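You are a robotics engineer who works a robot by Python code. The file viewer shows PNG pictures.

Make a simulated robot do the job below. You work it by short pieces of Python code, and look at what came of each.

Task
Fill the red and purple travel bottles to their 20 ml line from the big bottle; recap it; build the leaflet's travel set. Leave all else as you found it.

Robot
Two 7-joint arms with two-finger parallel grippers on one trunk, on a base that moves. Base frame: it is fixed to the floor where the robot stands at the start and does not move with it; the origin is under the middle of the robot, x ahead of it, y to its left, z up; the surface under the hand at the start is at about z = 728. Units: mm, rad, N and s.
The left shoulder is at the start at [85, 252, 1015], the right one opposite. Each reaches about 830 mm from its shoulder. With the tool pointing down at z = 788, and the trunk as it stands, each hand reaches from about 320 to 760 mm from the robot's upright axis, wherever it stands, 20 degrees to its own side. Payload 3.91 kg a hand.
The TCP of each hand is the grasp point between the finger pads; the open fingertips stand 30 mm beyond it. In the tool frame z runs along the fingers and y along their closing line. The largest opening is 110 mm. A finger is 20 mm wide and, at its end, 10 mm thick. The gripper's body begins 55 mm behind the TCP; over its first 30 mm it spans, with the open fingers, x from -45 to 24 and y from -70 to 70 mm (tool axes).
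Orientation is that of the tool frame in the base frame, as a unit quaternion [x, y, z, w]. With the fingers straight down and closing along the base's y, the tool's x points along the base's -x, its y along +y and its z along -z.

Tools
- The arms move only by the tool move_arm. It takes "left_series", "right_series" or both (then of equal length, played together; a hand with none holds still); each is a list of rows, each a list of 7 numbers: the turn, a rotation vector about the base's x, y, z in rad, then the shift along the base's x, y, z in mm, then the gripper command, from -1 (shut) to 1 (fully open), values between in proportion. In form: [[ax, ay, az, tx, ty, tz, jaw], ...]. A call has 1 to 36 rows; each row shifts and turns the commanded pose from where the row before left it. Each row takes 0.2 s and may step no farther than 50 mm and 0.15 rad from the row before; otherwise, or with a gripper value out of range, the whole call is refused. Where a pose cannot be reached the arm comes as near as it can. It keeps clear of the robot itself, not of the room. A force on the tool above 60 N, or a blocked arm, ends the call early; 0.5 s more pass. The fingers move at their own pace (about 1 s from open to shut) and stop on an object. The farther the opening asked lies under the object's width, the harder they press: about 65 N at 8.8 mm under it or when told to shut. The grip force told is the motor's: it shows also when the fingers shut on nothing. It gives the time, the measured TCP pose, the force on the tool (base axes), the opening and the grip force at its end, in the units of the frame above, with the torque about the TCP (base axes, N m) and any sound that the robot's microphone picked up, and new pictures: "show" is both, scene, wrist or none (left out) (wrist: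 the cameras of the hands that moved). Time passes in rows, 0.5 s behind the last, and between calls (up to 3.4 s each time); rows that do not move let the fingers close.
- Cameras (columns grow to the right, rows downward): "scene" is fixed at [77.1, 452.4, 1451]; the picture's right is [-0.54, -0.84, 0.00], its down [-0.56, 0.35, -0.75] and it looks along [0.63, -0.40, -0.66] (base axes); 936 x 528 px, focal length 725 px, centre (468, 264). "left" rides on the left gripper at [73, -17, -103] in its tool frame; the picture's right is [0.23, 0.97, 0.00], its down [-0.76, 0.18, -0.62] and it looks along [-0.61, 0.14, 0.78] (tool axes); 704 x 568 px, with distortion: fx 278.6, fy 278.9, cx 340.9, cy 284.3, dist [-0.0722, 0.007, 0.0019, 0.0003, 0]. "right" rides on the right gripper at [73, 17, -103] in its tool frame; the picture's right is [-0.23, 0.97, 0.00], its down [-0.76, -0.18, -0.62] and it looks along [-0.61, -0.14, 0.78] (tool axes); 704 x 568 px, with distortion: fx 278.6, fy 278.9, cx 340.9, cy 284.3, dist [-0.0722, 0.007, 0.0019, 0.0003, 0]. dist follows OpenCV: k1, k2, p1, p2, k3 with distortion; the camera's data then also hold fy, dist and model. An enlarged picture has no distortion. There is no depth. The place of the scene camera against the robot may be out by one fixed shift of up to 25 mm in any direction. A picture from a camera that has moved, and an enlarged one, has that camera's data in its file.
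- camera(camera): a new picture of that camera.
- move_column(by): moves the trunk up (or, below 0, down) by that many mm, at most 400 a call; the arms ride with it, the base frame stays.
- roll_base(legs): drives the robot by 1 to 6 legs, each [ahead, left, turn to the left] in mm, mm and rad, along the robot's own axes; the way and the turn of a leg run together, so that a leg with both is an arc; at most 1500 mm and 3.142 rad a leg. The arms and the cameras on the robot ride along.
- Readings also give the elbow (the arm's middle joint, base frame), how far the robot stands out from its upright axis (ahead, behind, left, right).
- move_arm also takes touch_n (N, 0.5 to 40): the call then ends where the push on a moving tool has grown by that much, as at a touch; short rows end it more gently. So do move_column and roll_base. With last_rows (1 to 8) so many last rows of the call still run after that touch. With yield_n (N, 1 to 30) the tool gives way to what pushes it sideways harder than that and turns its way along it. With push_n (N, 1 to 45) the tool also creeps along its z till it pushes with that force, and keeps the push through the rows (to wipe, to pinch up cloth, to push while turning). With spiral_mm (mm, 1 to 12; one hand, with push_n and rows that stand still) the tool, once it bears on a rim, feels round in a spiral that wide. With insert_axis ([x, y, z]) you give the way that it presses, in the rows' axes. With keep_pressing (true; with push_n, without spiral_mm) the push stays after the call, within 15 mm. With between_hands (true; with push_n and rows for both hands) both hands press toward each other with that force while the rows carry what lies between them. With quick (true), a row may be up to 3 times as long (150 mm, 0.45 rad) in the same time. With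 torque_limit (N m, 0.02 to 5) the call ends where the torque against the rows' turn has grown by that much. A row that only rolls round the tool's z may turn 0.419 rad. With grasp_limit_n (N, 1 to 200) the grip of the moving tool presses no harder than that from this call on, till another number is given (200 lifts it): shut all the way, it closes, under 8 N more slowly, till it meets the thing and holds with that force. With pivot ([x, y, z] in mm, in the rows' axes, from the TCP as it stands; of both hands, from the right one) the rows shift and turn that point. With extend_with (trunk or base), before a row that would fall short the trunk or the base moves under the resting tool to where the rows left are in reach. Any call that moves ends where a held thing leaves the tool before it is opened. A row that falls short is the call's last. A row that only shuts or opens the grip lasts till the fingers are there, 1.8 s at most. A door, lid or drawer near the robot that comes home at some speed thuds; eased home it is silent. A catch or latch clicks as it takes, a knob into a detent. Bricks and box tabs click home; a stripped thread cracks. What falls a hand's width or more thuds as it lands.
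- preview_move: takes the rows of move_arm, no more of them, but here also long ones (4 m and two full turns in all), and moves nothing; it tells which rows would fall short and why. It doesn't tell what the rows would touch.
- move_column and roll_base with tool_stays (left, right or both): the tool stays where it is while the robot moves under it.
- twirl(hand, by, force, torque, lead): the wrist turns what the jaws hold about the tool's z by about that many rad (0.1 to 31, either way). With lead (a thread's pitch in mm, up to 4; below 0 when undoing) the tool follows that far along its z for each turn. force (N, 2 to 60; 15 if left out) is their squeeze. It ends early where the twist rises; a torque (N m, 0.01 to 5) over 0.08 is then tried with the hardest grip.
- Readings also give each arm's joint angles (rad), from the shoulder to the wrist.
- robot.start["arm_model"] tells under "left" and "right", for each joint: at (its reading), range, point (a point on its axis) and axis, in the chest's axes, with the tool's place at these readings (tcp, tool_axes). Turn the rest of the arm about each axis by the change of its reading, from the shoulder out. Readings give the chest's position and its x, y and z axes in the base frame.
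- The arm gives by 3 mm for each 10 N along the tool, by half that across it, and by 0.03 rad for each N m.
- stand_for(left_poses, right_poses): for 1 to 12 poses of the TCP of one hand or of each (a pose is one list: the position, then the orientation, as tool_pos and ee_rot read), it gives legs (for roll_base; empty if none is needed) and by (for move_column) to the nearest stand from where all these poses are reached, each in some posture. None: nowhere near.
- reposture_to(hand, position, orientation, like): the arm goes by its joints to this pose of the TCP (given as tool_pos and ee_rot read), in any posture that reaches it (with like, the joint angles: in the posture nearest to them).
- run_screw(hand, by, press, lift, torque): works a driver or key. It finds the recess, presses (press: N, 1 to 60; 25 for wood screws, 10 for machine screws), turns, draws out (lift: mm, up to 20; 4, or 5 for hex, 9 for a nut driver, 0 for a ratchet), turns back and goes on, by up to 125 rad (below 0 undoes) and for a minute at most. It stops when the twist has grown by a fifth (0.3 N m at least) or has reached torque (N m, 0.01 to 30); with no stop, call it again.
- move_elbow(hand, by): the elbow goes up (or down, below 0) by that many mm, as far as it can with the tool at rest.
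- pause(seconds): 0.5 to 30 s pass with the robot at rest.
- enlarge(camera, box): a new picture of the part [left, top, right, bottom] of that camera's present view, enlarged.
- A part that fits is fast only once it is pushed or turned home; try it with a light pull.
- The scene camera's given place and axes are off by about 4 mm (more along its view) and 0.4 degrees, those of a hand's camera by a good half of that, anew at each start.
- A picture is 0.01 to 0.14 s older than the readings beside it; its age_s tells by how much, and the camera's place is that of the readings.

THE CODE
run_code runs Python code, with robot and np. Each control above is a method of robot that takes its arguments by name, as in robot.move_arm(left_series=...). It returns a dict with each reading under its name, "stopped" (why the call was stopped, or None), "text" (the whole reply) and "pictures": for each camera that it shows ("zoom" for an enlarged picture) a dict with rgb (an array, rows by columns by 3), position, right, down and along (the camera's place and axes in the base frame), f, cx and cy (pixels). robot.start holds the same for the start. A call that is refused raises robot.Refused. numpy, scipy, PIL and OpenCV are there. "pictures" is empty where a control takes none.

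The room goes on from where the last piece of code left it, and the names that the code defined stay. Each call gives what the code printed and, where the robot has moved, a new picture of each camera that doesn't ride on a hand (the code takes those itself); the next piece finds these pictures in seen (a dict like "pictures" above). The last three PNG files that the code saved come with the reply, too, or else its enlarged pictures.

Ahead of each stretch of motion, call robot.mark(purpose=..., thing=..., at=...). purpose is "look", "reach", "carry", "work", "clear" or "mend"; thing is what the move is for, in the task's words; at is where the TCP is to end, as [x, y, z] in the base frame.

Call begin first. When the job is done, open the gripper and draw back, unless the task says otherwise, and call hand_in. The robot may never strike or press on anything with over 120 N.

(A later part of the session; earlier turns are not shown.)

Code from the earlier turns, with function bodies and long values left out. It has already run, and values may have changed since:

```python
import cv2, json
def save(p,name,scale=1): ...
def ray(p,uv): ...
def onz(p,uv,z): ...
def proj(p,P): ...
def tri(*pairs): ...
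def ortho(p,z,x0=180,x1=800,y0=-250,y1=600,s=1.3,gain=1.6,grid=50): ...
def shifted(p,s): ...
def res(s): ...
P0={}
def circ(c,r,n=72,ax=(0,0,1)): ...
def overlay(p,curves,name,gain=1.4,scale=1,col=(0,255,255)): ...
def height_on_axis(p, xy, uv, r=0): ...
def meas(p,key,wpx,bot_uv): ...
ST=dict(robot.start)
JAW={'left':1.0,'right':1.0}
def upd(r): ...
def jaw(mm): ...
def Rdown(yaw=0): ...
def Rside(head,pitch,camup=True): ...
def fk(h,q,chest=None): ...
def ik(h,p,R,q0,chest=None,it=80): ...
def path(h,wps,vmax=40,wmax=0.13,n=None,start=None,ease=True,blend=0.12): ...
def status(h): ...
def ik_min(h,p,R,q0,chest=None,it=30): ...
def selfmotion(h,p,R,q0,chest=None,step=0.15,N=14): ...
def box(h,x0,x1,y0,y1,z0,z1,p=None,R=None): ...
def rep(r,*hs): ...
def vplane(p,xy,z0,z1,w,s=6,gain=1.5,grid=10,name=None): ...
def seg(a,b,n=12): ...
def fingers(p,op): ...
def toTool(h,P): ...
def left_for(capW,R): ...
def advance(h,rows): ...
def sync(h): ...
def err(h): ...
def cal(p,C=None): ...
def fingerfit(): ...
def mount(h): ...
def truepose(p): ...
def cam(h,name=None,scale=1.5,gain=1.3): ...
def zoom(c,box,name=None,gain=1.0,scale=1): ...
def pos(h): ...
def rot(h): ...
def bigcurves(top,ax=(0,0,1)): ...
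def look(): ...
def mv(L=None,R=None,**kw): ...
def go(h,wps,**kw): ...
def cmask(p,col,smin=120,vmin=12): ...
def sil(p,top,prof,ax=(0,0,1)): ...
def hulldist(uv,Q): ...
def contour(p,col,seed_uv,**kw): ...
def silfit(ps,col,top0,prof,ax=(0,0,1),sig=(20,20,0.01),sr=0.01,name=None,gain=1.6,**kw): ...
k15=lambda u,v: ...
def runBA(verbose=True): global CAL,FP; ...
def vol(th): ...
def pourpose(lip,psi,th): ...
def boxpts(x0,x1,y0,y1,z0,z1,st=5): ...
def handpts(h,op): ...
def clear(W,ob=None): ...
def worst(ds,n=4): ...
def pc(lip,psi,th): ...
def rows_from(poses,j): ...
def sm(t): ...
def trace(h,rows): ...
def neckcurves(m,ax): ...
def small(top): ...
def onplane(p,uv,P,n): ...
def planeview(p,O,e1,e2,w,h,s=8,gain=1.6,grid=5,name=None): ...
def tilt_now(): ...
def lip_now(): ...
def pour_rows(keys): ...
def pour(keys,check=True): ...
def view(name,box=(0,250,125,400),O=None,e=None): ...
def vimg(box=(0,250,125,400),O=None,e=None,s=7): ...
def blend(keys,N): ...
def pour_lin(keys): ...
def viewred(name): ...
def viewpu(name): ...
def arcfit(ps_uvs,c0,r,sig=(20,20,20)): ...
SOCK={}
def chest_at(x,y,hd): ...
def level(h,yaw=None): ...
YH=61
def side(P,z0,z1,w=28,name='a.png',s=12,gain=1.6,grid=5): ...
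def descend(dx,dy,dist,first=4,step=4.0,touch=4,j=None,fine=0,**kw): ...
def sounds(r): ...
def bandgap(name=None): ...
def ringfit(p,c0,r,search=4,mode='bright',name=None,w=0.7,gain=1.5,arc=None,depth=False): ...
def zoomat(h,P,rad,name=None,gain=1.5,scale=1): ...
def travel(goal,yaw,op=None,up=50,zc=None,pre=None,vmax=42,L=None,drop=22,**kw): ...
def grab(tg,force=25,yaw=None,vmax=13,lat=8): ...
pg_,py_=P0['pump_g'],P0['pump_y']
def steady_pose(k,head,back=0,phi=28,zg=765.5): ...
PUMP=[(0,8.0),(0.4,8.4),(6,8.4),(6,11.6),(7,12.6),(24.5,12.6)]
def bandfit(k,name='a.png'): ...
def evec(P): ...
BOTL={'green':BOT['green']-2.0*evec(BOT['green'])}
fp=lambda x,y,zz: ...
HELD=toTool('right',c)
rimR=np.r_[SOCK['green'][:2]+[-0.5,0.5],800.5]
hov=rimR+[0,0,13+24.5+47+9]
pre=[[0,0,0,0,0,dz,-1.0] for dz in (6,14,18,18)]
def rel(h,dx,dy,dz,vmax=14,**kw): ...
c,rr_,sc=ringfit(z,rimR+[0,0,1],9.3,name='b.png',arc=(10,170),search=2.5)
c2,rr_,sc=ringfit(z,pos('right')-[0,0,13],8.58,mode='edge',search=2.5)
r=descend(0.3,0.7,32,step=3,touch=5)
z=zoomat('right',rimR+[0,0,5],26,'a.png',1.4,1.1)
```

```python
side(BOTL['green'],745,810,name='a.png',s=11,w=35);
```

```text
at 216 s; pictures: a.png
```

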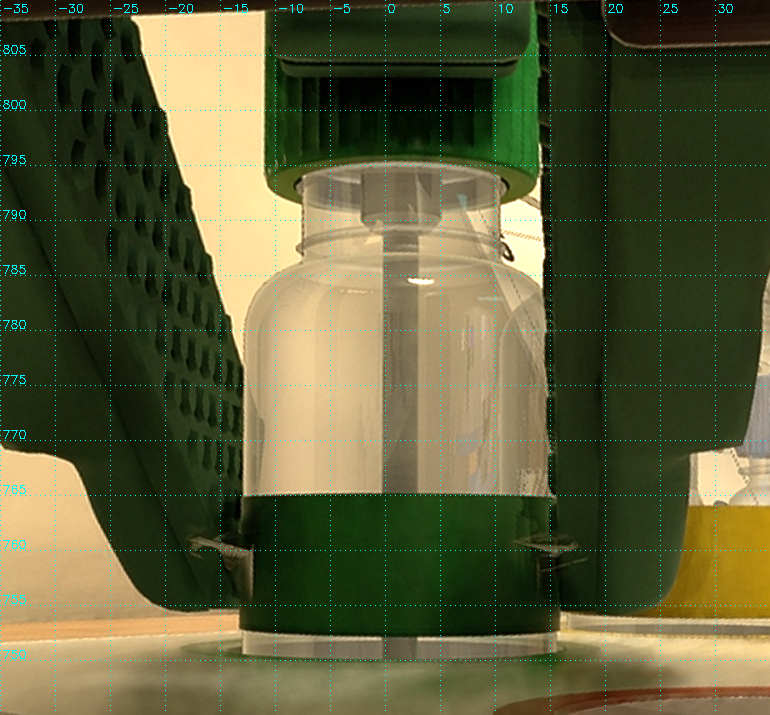

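```python
robot.mark(purpose='work',thing='green pump',at=list(map(float,pos('right')+[0,0,-5])))
def yawR(): x=rot('right').apply([-1,0,0]); return float(np.degrees(np.arctan2(x[1],x[0])))
r=upd(robot.twirl(hand='right',by=20,force=20,torque=0.3,lead=3)); look(); rep(r,'left','right'); print(yawR())
JAW['right']=jaw(ST['right_opening'])
side(BOTL['green'],745,810,name='a.png',s=11,w=35); R20=cam('right','b.png')
```

```text
t 249.2 stopped: the twist at the wrist rose to the torque asked for
left p=[299.5 548.  776.9] F=[-0.1  0.1 -0.2] T=[0.01, -0.01, 0.01] open=27.8 grip=32.2 q=[1.68, 0.69, -1.36, 1.72, 1.8, -0.55, -0.72] elbow [-142.4  696.9  892.8]
right p=[314.9 536.1 824.4] F=[-0.5 -0.3  0.1] T=[-0.01, 0.03, 0.01] open=37.9 grip=0.1 q=[1.8, 0.02, -1.02, 1.33, 1.04, -1.96, 1.46] elbow [368.3 246.8 914.8]
  > fingers rolled: 7.173
  > strokes: 5
  > stopped: the twist at the wrist rose to the torque asked for
21.53960127905921
at 249 s; pictures: scene, a.png, b.png
```

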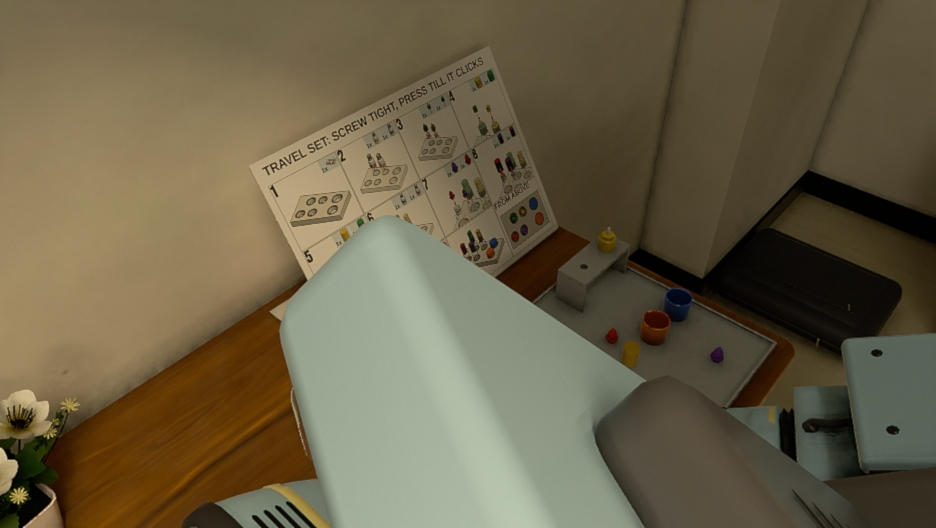

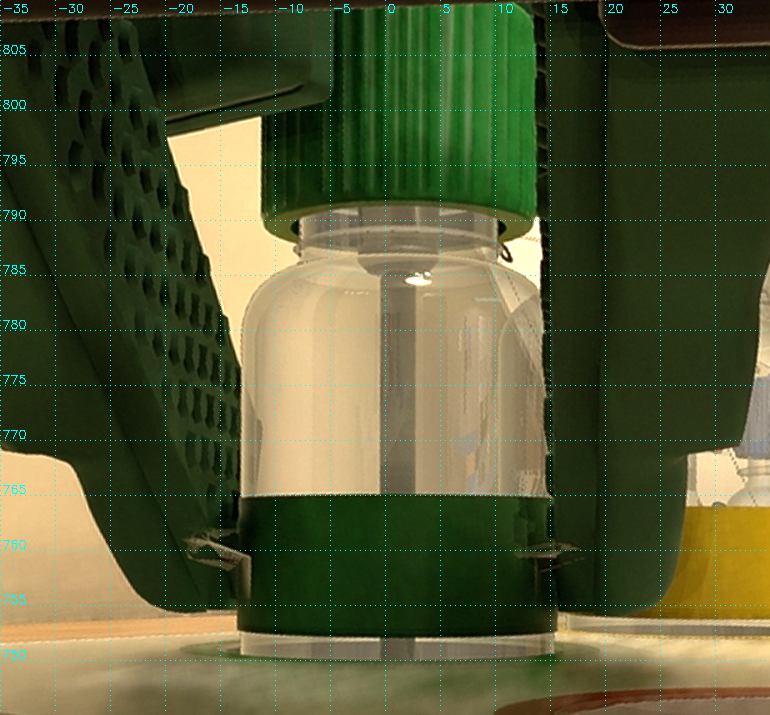

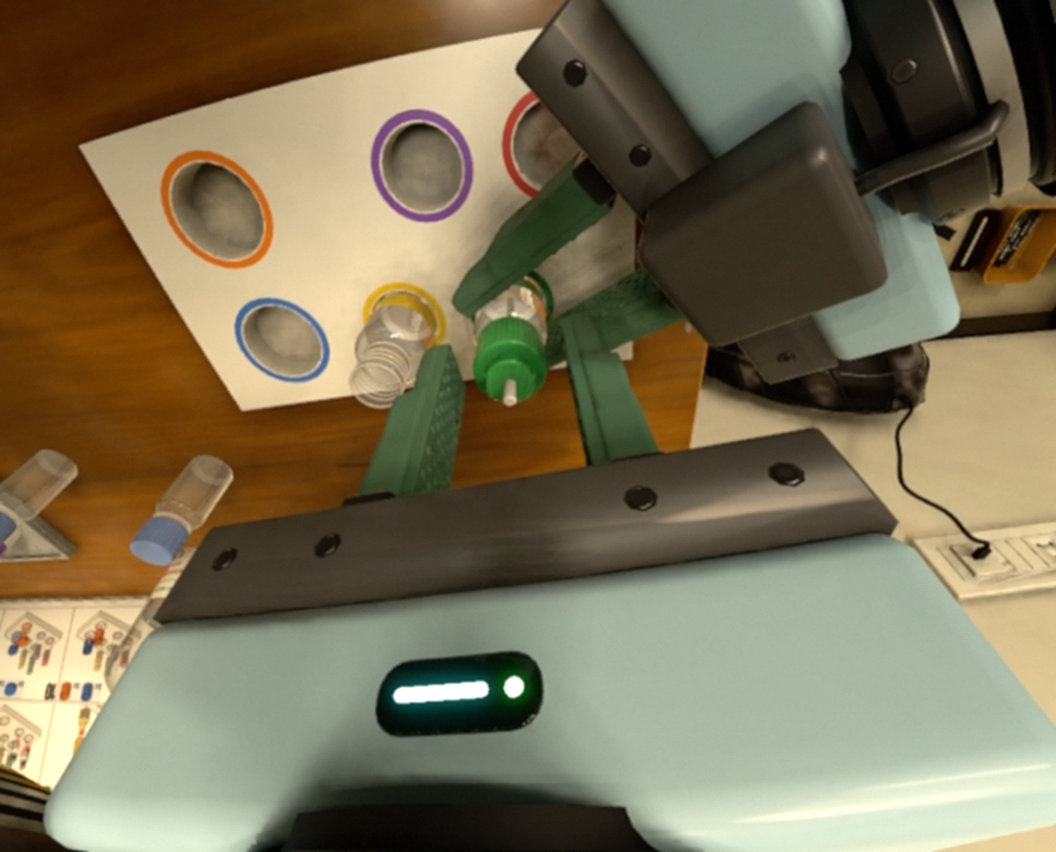

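```python
BOTL['yellow']=SOCK['yellow']+(BOTL['green']-SOCK['green'])*[1,1,0]*0.8
BOTL['red']=SOCK['red']+(BOTL['green']-SOCK['green'])*[1,1,0]*0.8; BOTL['purple']=SOCK['purple']+(BOTL['green']-SOCK['green'])*[1,1,0]*0.8
def steady_pose(k,head,back=0,phi=28,zg=766.0):
    R=Rside(head,phi,False); return np.r_[BOTL[k][:2],zg]-(24+back)*R.apply([0,0,1]),R
OH={'green':(np.r_[BOTL['green'][:2],785],14.5),'greenP':(np.r_[BOTL['green'][:2],824],12.6),'yellow':(np.r_[BOTL['yellow'][:2],785],14.5),'yellowN':(np.r_[BOTL['yellow'][:2],805],9.8),'holder':(np.array([300,480,751.]),105),'table':(np.array([450,400,730.]),330)}
j40=jaw(39); zt=rot('left').apply([0,0,1])
p1=pos('left')-34*zt; pm,Rm=steady_pose('yellow',-14,back=62); pm=(pm+steady_pose('green',-14,back=62)[0])/2; p2,R2=steady_pose('yellow',12,back=34)
rl=[[0]*6+[j40]]*3+path('left',[(p1,None),(pm,Rm),(p2,R2)],start=(pos('left'),rot('left'),j40),vmax=20)
HL=handpts('left',39); print(len(rl),[worst([clear(R.apply(HL)+p,OH)],1) for p,R in trace('left',rl)])
print(worst([clear(R.apply(HL)+p,OH) for p,R in [steady_pose('yellow',12,back=b) for b in (0,10,20)]],6))
pys=py_-[0,0,10]+[-1,-2,0]
robot.mark(purpose='reach',thing='yellow pump',at=list(map(float,pys+[0,0,13])))
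r=travel(pys+[0,0,38],YH,op=37,up=40,zc=890,L=rl); rep(r,'left','right')
z=zoomat('right',pys-[0,0,10],26,'b.png'); c,rr_,sc=ringfit(z,pys,8.55,mode='edge',search=3,name='c.png'); print(c,rr_,sc,toTool('right',c))
side(BOTL['yellow'],740,830,name='a.png',s=8,w=62);
```

```text
13 [[('holder', 3.0)], [('holder', 3.0)], [('holder', 3.0)], [('holder', 3.0)], [('green', 3.7)], [('green', 9.4)], [('green', 15.7)], [('greenP', 17.2)], [('greenP', 19.1)], [('greenP', 18.7)], [('greenP', 15.9)], [('greenP', 12.1)], [('green', 11.1)], [('green', 11.4)]]
[('holder', 1.7), ('green', 2.4), ('greenP', 4.3), ('yellow', 5.0), ('table', 7.3), ('yellowN', 9.7)]
t 254.5 stopped: None
left p=[280.3 480.  793.1] F=[0.4 1.3 1.2] T=[0.03, -0.01, -0.05] open=38.7 grip=0.0 q=[1.26, 0.43, -1.13, 2.2, 0.04, -1.24, 0.86] elbow [-125.3  610.4  778.4]
right p=[ 644.7 -150.5  852.8] F=[0.3 0.7 0. ] T=[0.01, 0.0, -0.05] open=37.9 grip=0.0 q=[1.97, 1.75, -1.34, 1.41, 1.6, -1.6, -0.66] elbow [ 350.3 -241.9 1031.9]
  > left joints allow a turn about the tool's z of: [5.585, -2.094]
  > right joints allow a turn about the tool's z of: [3.665, -2.269]
[ 643.6 -148.2  814.6] 8.57 5.2 [-1.3  2.2 38.2]
at 255 s; pictures: scene, b.png, c.png, a.png
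```

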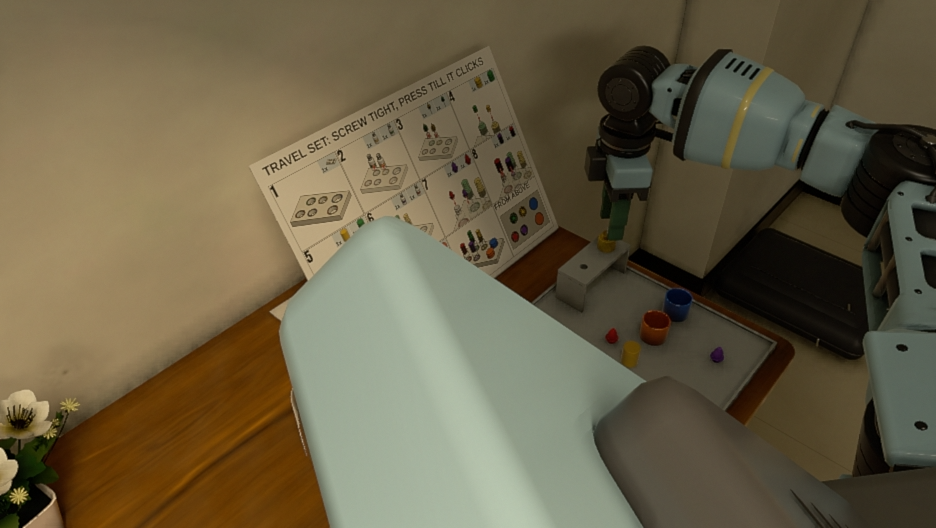

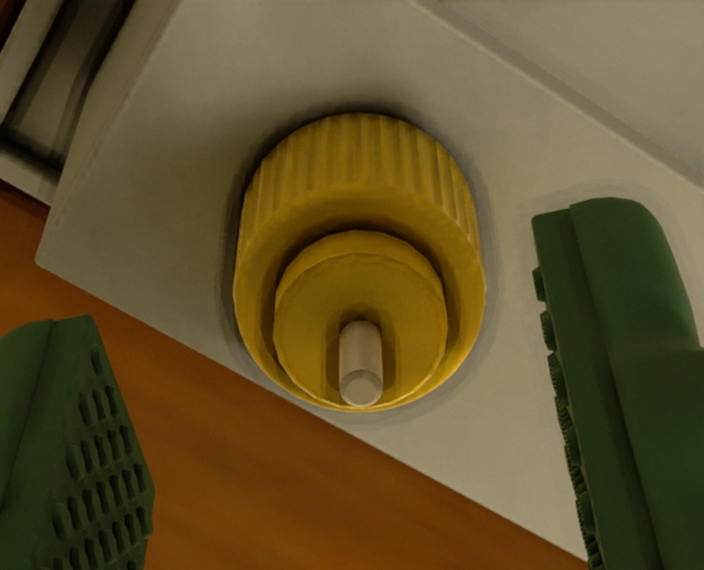

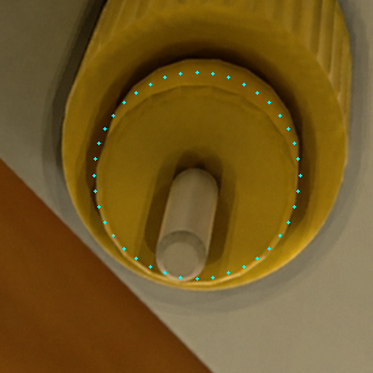

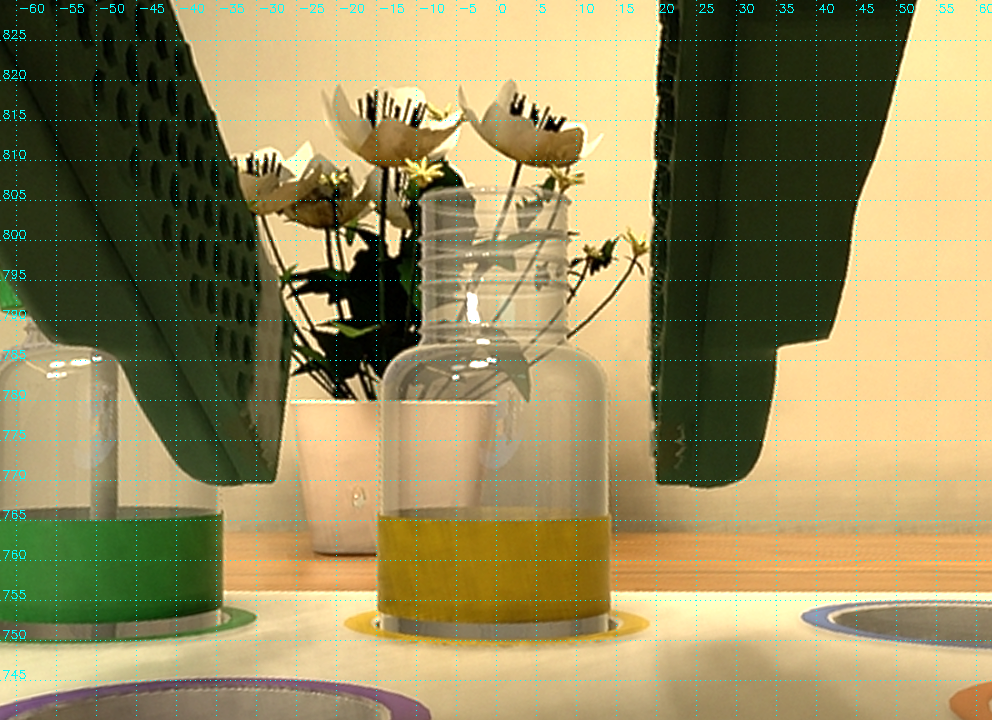

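```python
t,dr,q=silfit(z,'yellow',c,PUMP,sig=(9,9,1.0),sr=0.01,name='c.png',smin=170); o=toTool('right',t); print(t,dr,q,o)
print('stem',toTool('right',onz(z,(361,387),t[2]+10)))
BOTL['yellow']=BOTL['yellow']-0.3*evec(BOTL['yellow'])
pl,Rp=steady_pose('yellow',12,zg=767.3)
tg=pos('right')+rot('right').apply([o[0],o[1],o[2]-13])
rr=go('right',[(np.r_[tg[:2],pos('right')[2]-8],level('right')),(tg,None,34)],vmax=8)
rl=go('left',[(pl,Rp,36)],n=len(rr))
r=mv(L=rl,R=rr); rep(r,'left','right'); print(pl-pos('left'))
z=zoomat('right',tg-[0,0,20],26); t,dr,q=silfit(z,'yellow',pos('right')-[0,0,13],PUMP,sig=(9,9,2.0),sr=0.01,name='b.png',smin=170); print(t,dr,q,toTool('right',t))
side(BOTL['yellow'],740,800,name='a.png',s=9,w=50);
```

```text
[ 644.3 -147.6  814.6] 2.5898327598481655e-06 0.6457142857142857 [-2.2  1.9 38.2]
stem [-2.2  2.  28.2]
t 255.9 stopped: None
left p=[309.1 484.6 779.5] F=[-0.6 -0.6  0.5] T=[-0.01, 0.02, -0.02] open=36.8 grip=0.2 q=[1.27, 0.38, -1.13, 2.08, 0.03, -1.17, 0.85] elbow [-105.8  602.6  775.1]
right p=[ 643.4 -147.3  828.6] F=[-0.1  0.1 -0.3] T=[0.03, -0.01, 0.0] open=34.0 grip=0.0 q=[1.93, 1.75, -1.38, 1.41, 1.62, -1.53, -0.65] elbow [ 353.4 -242.2 1033.2]
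  > left joints allow a turn about the tool's z of: [5.585, -2.094]
  > right joints allow a turn about the tool's z of: [3.665, -2.269]
[ 0.2  0.3 -0.9]
[ 643.4 -147.6  815.7] 3.4491774956915356e-05 0.41265822784810124 [ 0.2 -0.2 12.9]
at 256 s; pictures: scene, c.png, b.png, a.png
```

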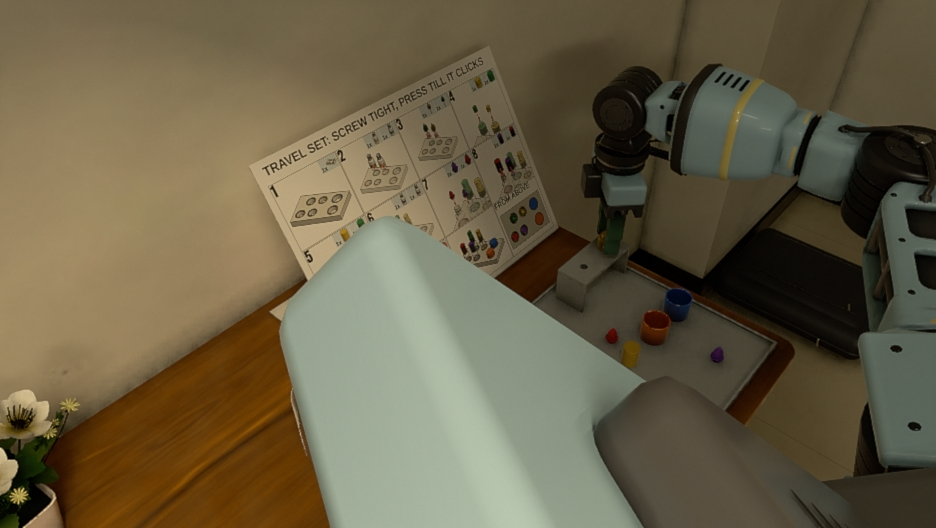

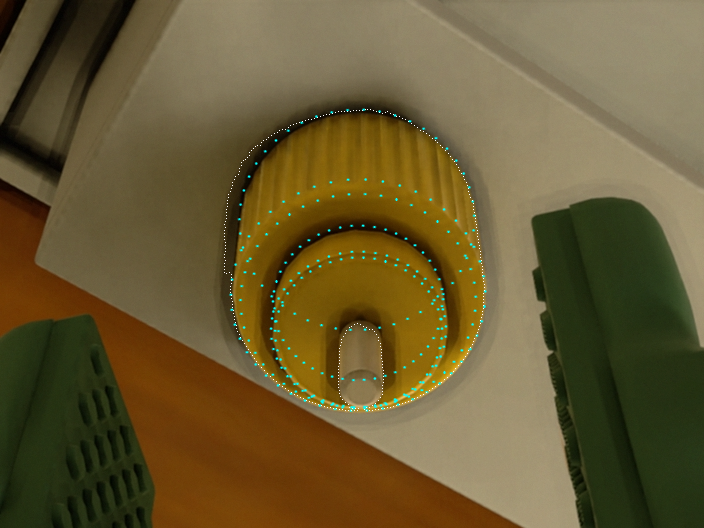

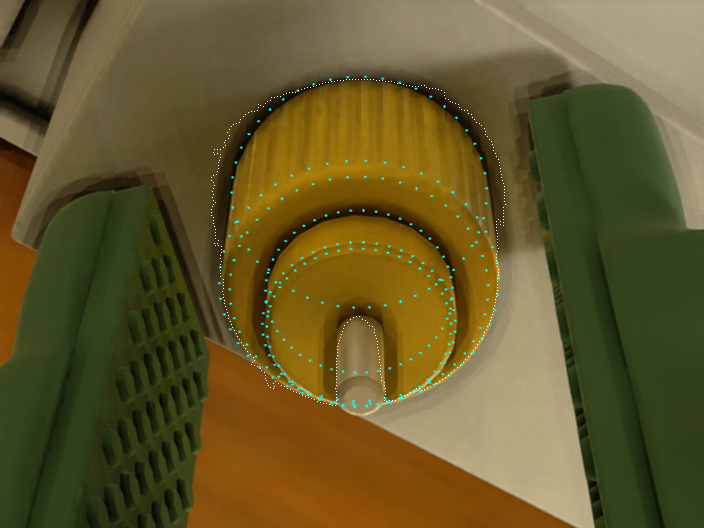

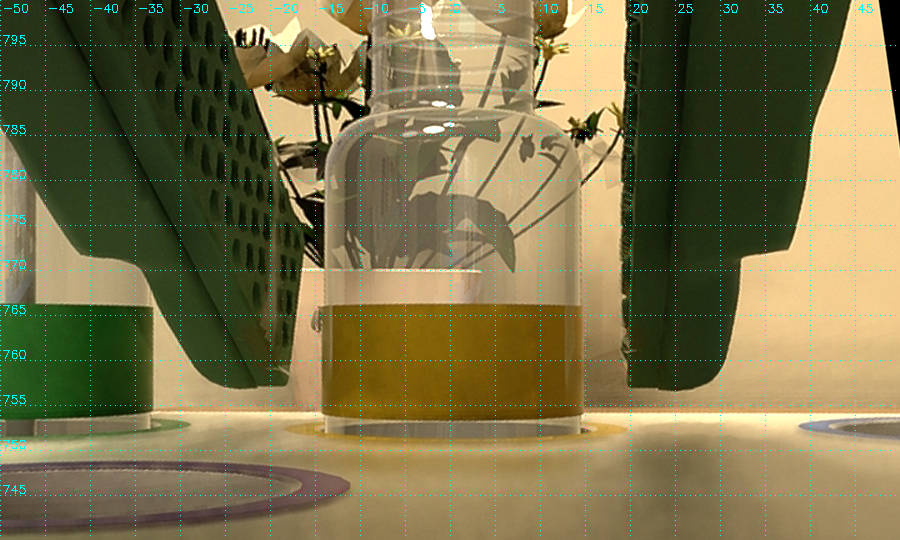

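```python
r=mv(L=[[0,0,0,0,0,-1.0,-1.0],[0]*6+[-1.0]],R=[[0]*6+[-1.0]]*2,grasp_limit_n=35); rep(r,'left','right')
rimR=np.r_[SOCK['yellow'][:2]+[0,0.5],801.3]
robot.mark(purpose='carry',thing='yellow pump',at=list(map(float,rimR+[0,0,25])))
pre=[[0,0,0,0,0,dz,-1.0] for dz in (6,14,18,18)]
r=travel(rimR+[0,0,94],YH,up=14,pre=pre,zc=925,drop=12); rep(r,'right')
z=zoomat('right',rimR+[0,0,20],45,'a.png',1.4,1.1); c,rr_,sc=ringfit(z,rimR,9.3,name='b.png'); o=toTool('right',c); print(c,rr_,sc,o)
```

```text
t 256.8 stopped: None
left p=[307.6 483.9 777.6] F=[-0.2  1.6 -0.2] T=[0.01, 0.01, 0.05] open=27.8 grip=29.9 q=[1.27, 0.37, -1.14, 2.08, 0.03, -1.18, 0.84] elbow [-102.9  604.4  778.4]
right p=[ 643.4 -147.3  828.5] F=[ 0.2 -0.4  0.8] T=[-0.02, 0.01, 0.01] open=23.9 grip=31.1 q=[1.93, 1.75, -1.38, 1.41, 1.62, -1.53, -0.65] elbow [ 353.4 -242.2 1033.2]
  > left joints allow a turn about the tool's z of: [5.585, -2.094]
  > right joints allow a turn about the tool's z of: [3.665, -2.269]
t 262.2 stopped: None
right p=[331.2 488.2 894. ] F=[-0.3 -1.2 -0.2] T=[0.03, -0.02, 0.01] open=24.0 grip=31.4 q=[2.21, 0.26, -1.41, 1.51, 1.59, -1.74, 0.93] elbow [ 426.8  200.9 1032.8]
  > right joints allow a turn about the tool's z of: [2.094, -3.84]
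[330.4 487.1 801.3] 9.33 6.9 [ 1.3  0.2 92.7]
at 262 s; pictures: scene, a.png, b.png
```

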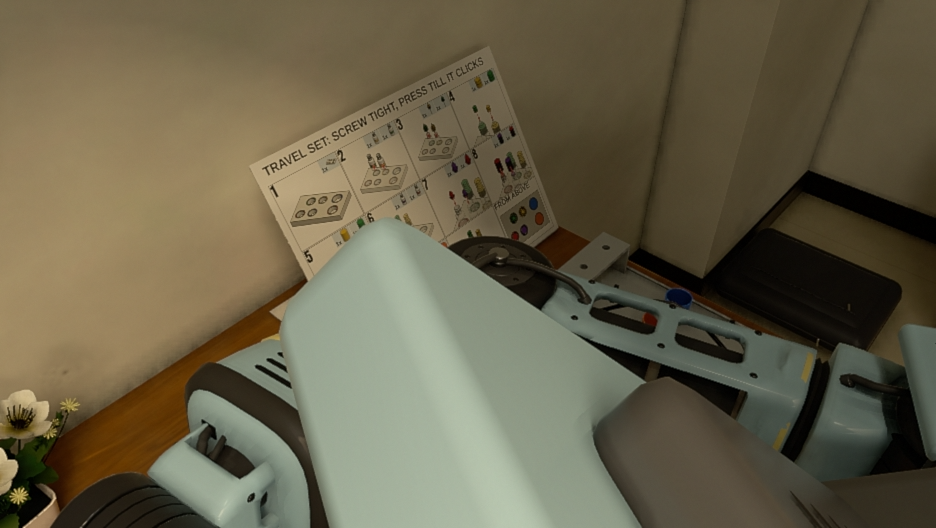

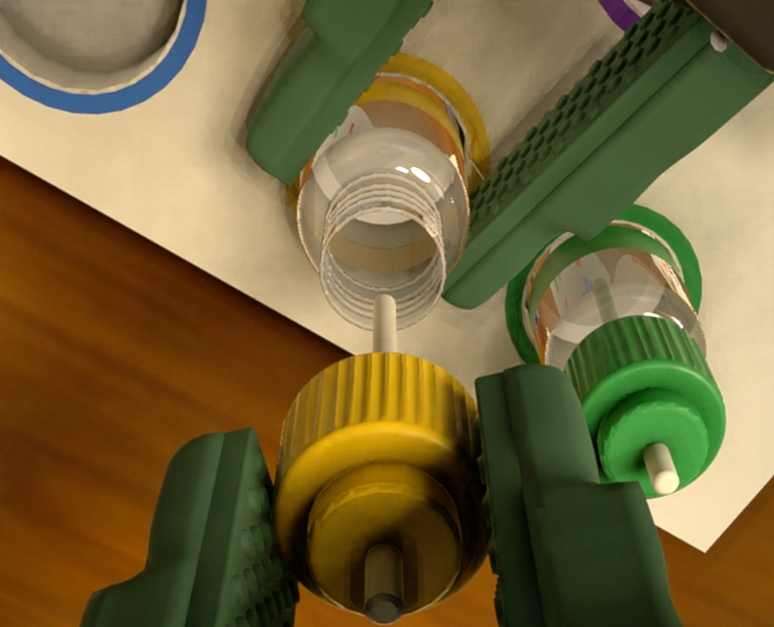

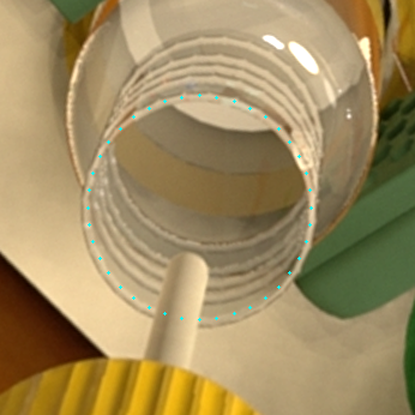

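```python
r=rel('right',o[0]*0.8,o[1]+0.3,41)
z=zoomat('right',rimR+[0,0,5],26); c,rr_,sc=ringfit(z,rimR+[0,0,0.3],9.35,name='b.png',arc=(10,170),search=2.5); o=toTool('right',c); print(c,rr_,sc,o)
if np.hypot(*o[:2])<2.5:
    robot.mark(purpose='work',thing='yellow pump onto the yellow bottle',at=list(map(float,pos('right')+[0,0,-25])))
    r=descend(o[0],o[1],31,step=3,touch=5)
    side(BOTL['yellow'],745,810,name='a.png',s=11,w=35);
```

```text
[330.8 487.7 801.6] 9.33 9.0 [ 0.3 -1.5 52.6]
went down 11.7 | F [0.1 0.1 0.5] | stopped in row 7 (right hand): the force | []
at 266 s; pictures: scene, b.png, a.png
```

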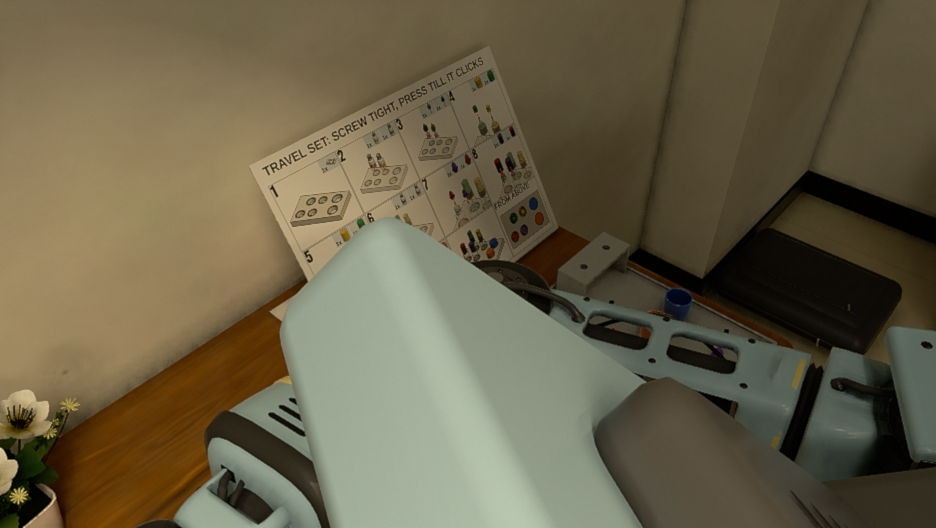

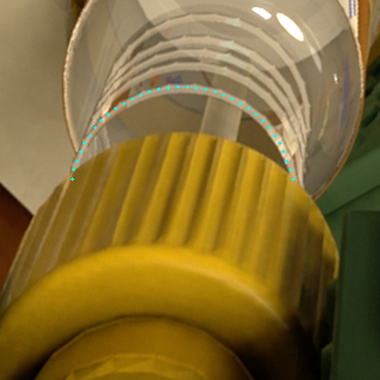

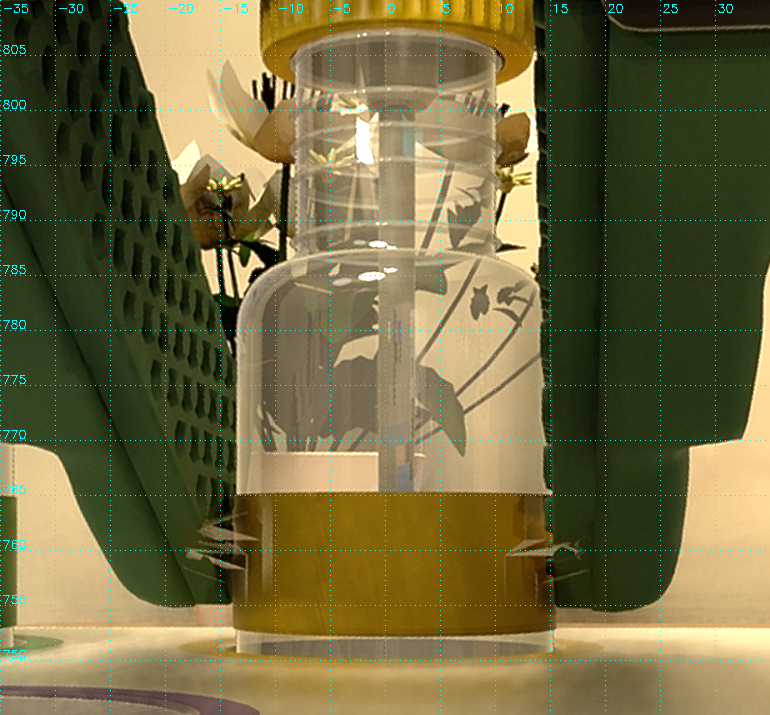

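```python
z=zoomat('right',rimR+[0,0,5],26,'b.png',1.4); c,rr_,sc=ringfit(z,rimR+[0,0,-16.3],9.4,arc=(25,155),search=2.5,name='c.png'); print(c,rr_,sc,toTool('right',c))
z0=pos('right')[2]
r=mv(R=[[0]*6+[-1.0]]*3,push_n=6,spiral_mm=2.5); print(r['stopped'],sounds(r),z0-pos('right')[2],status('right'))
side(BOTL['yellow'],745,810,name='a.png',s=11,w=35);
```

```text
[328.9 488.1 785. ] 9.42 8.4 [-0.3  1.  57.5]
stopped in row 3 (right hand): it sank and bears again, or is held from two sides; the commanded pose is now the measured one ['the right tool went since the first touch: [0.2, -2.1, 0.2]'] 10.912807746498743 right p=[330.2 485.5 831.6] F=[ 0.1  0.5 -0.5] T=[0.02, 0.01, -0.01] open=24.0 grip=31.0 q=[2.09, 0.3, -1.44, 1.57, 1.48, -1.66, 0.95]
at 274 s; pictures: scene, b.png, c.png, a.png
```

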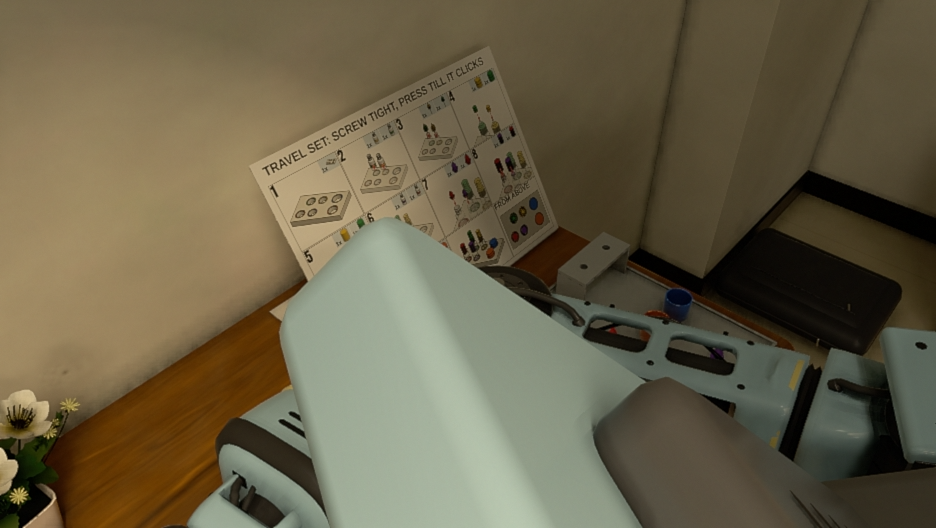

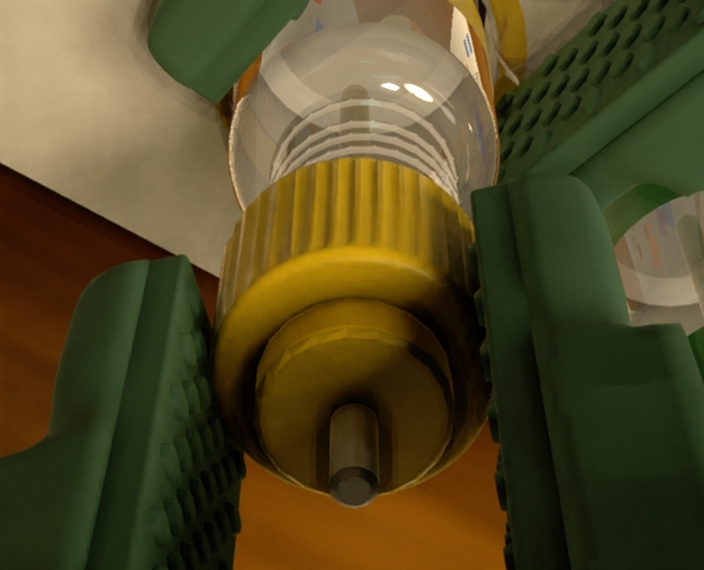

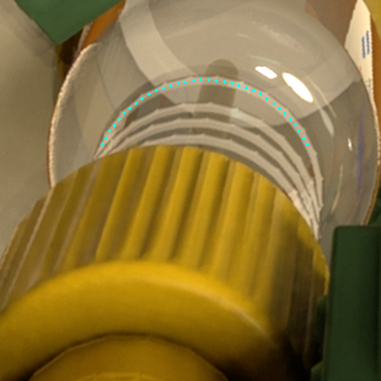

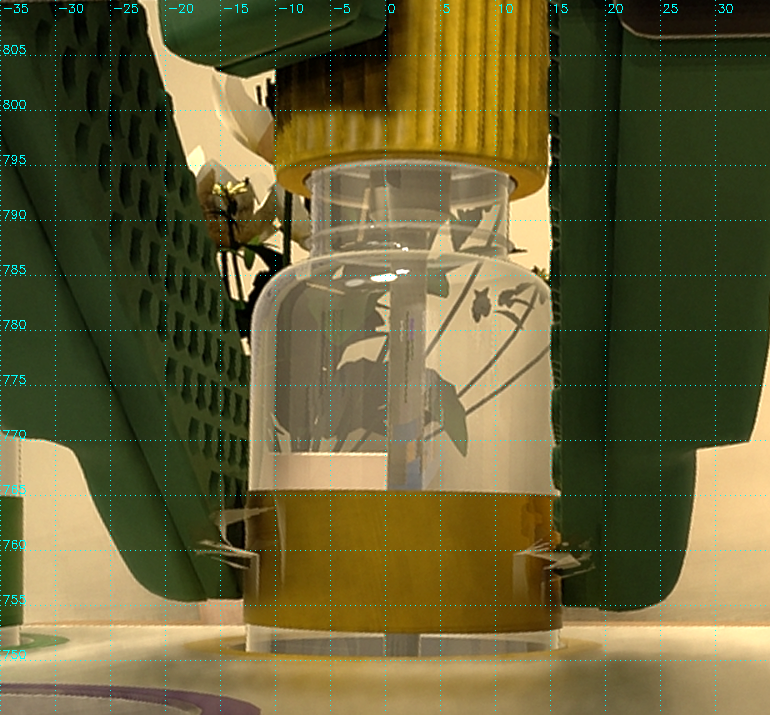

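```python
robot.mark(purpose='work',thing='yellow pump',at=list(map(float,pos('right')+[0,0,-5])))
r=upd(robot.twirl(hand='right',by=20,force=20,torque=0.3,lead=3)); look(); rep(r,'left','right'); print(yawR())
JAW['right']=jaw(ST['right_opening'])
side(BOTL['yellow'],745,810,name='a.png',s=11,w=35); R20=cam('right','b.png')
```

```text
t 307.4 stopped: the twist at the wrist rose to the torque asked for
left p=[309.7 483.5 777.8] F=[0.8 0.  0.1] T=[-0.05, -0.01, -0.01] open=27.7 grip=31.7 q=[1.28, 0.37, -1.14, 2.08, 0.02, -1.18, 0.84] elbow [-106.   603.6  775.8]
right p=[330.4 485.3 827.2] F=[ 0.3 -0.3  0.2] T=[-0.01, 0.02, 0.01] open=38.0 grip=0.1 q=[1.81, 0.21, -1.07, 1.56, 1.17, -1.94, 1.45] elbow [408.1 203.1 913. ]
  > fingers rolled: 7.173
  > strokes: 5
  > stopped: the twist at the wrist rose to the torque asked for
27.381538362287916
at 307 s; pictures: scene, a.png, b.png
```

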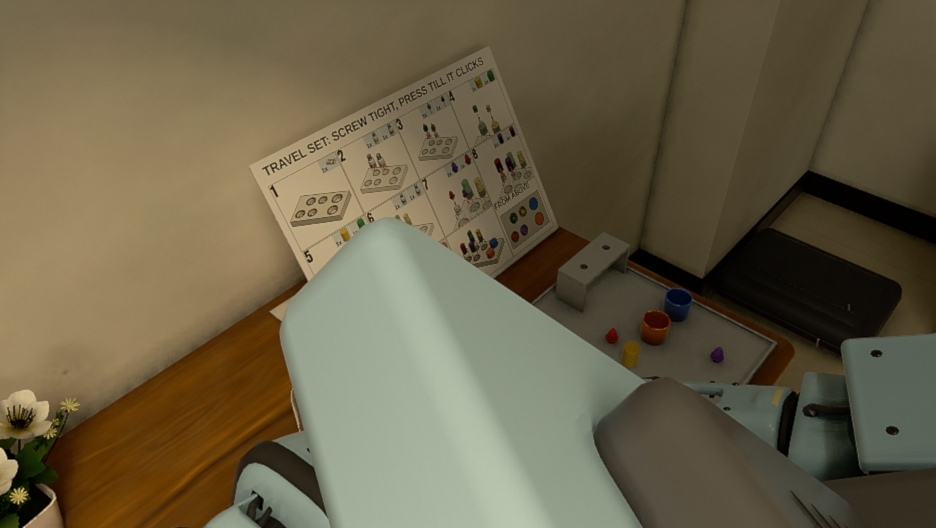

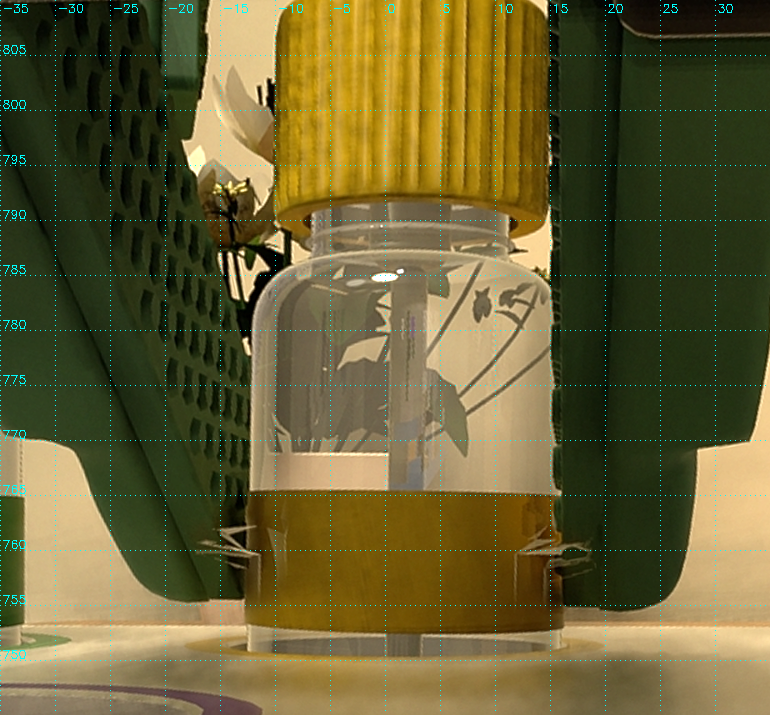

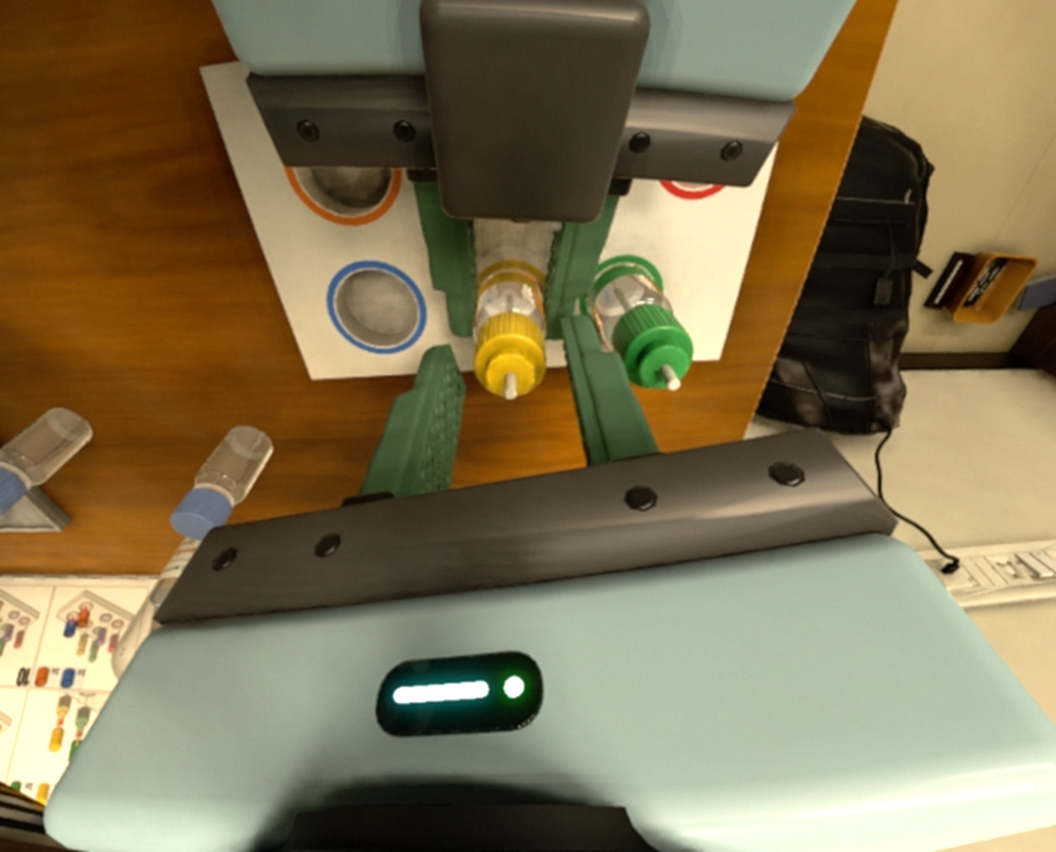

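```python
names=[k for k,v in list(globals().items()) if isinstance(v,dict) and 'rgb' in v and 'position' in v and (k[0] in 'LRS' and k[1:].isdigit())]
print(names)
known=[P0['oc_yel']-[0,0,13],P0['pump_y']-[0,0,22],P0['b_yel_top']-[0,0,46],SOCK['yellow'],SOCK['yellow']+[0,0,45]]
crops=[]
for k in names:
    p=globals()[k]; p.setdefault('h','scene'); pc_=cal(p)
    hsv=cv2.cvtColor(np.asarray(p['rgb']),cv2.COLOR_RGB2HSV).astype(int)
    m=((hsv[...,0]>=20)&(hsv[...,0]<=30)&(hsv[...,1]>=205)&(hsv[...,2]>=45)).astype(np.uint8)
    n,lab,st,ce=cv2.connectedComponentsWithStats(m)
    for i in range(1,n):
        if st[i,4]<5: continue
        o,d=ray(pc_,ce[i])
        if min(np.linalg.norm(np.cross(d,K-o)) for K in known)<26: continue
        u,v=map(int,ce[i]); im=np.pad(np.asarray(p['rgb']),((24,24),(24,24),(0,0)))[v:v+48,u:u+48]
        im=cv2.resize(np.clip(im*1.5,0,255).astype(np.uint8),(96,96),interpolation=cv2.INTER_CUBIC); cv2.putText(im,k,(2,10),0,0.35,(0,255,255),1); crops.append(im)
print(len(crops))
crops=crops[:140]; crops+=[np.zeros((96,96,3),np.uint8)]*(-len(crops)%14)
save(np.vstack([np.hstack(crops[i:i+14]) for i in range(0,len(crops),14)]),'a.png')
s=zoom('scene',[530,215,706,335],'b.png',2.4); s=zoom('scene',[620,150,936,400],'c.png',2.4)
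```

```text
['L0', 'R0', 'S0', 'L1', 'L2', 'R3', 'L3', 'R6', 'L6', 'L10', 'L13', 'R13', 'L14', 'R14', 'R15', 'R16', 'L16', 'L17', 'R18', 'L19', 'R19', 'R20']
328
at 307 s; pictures: a.png, b.png, c.png
```

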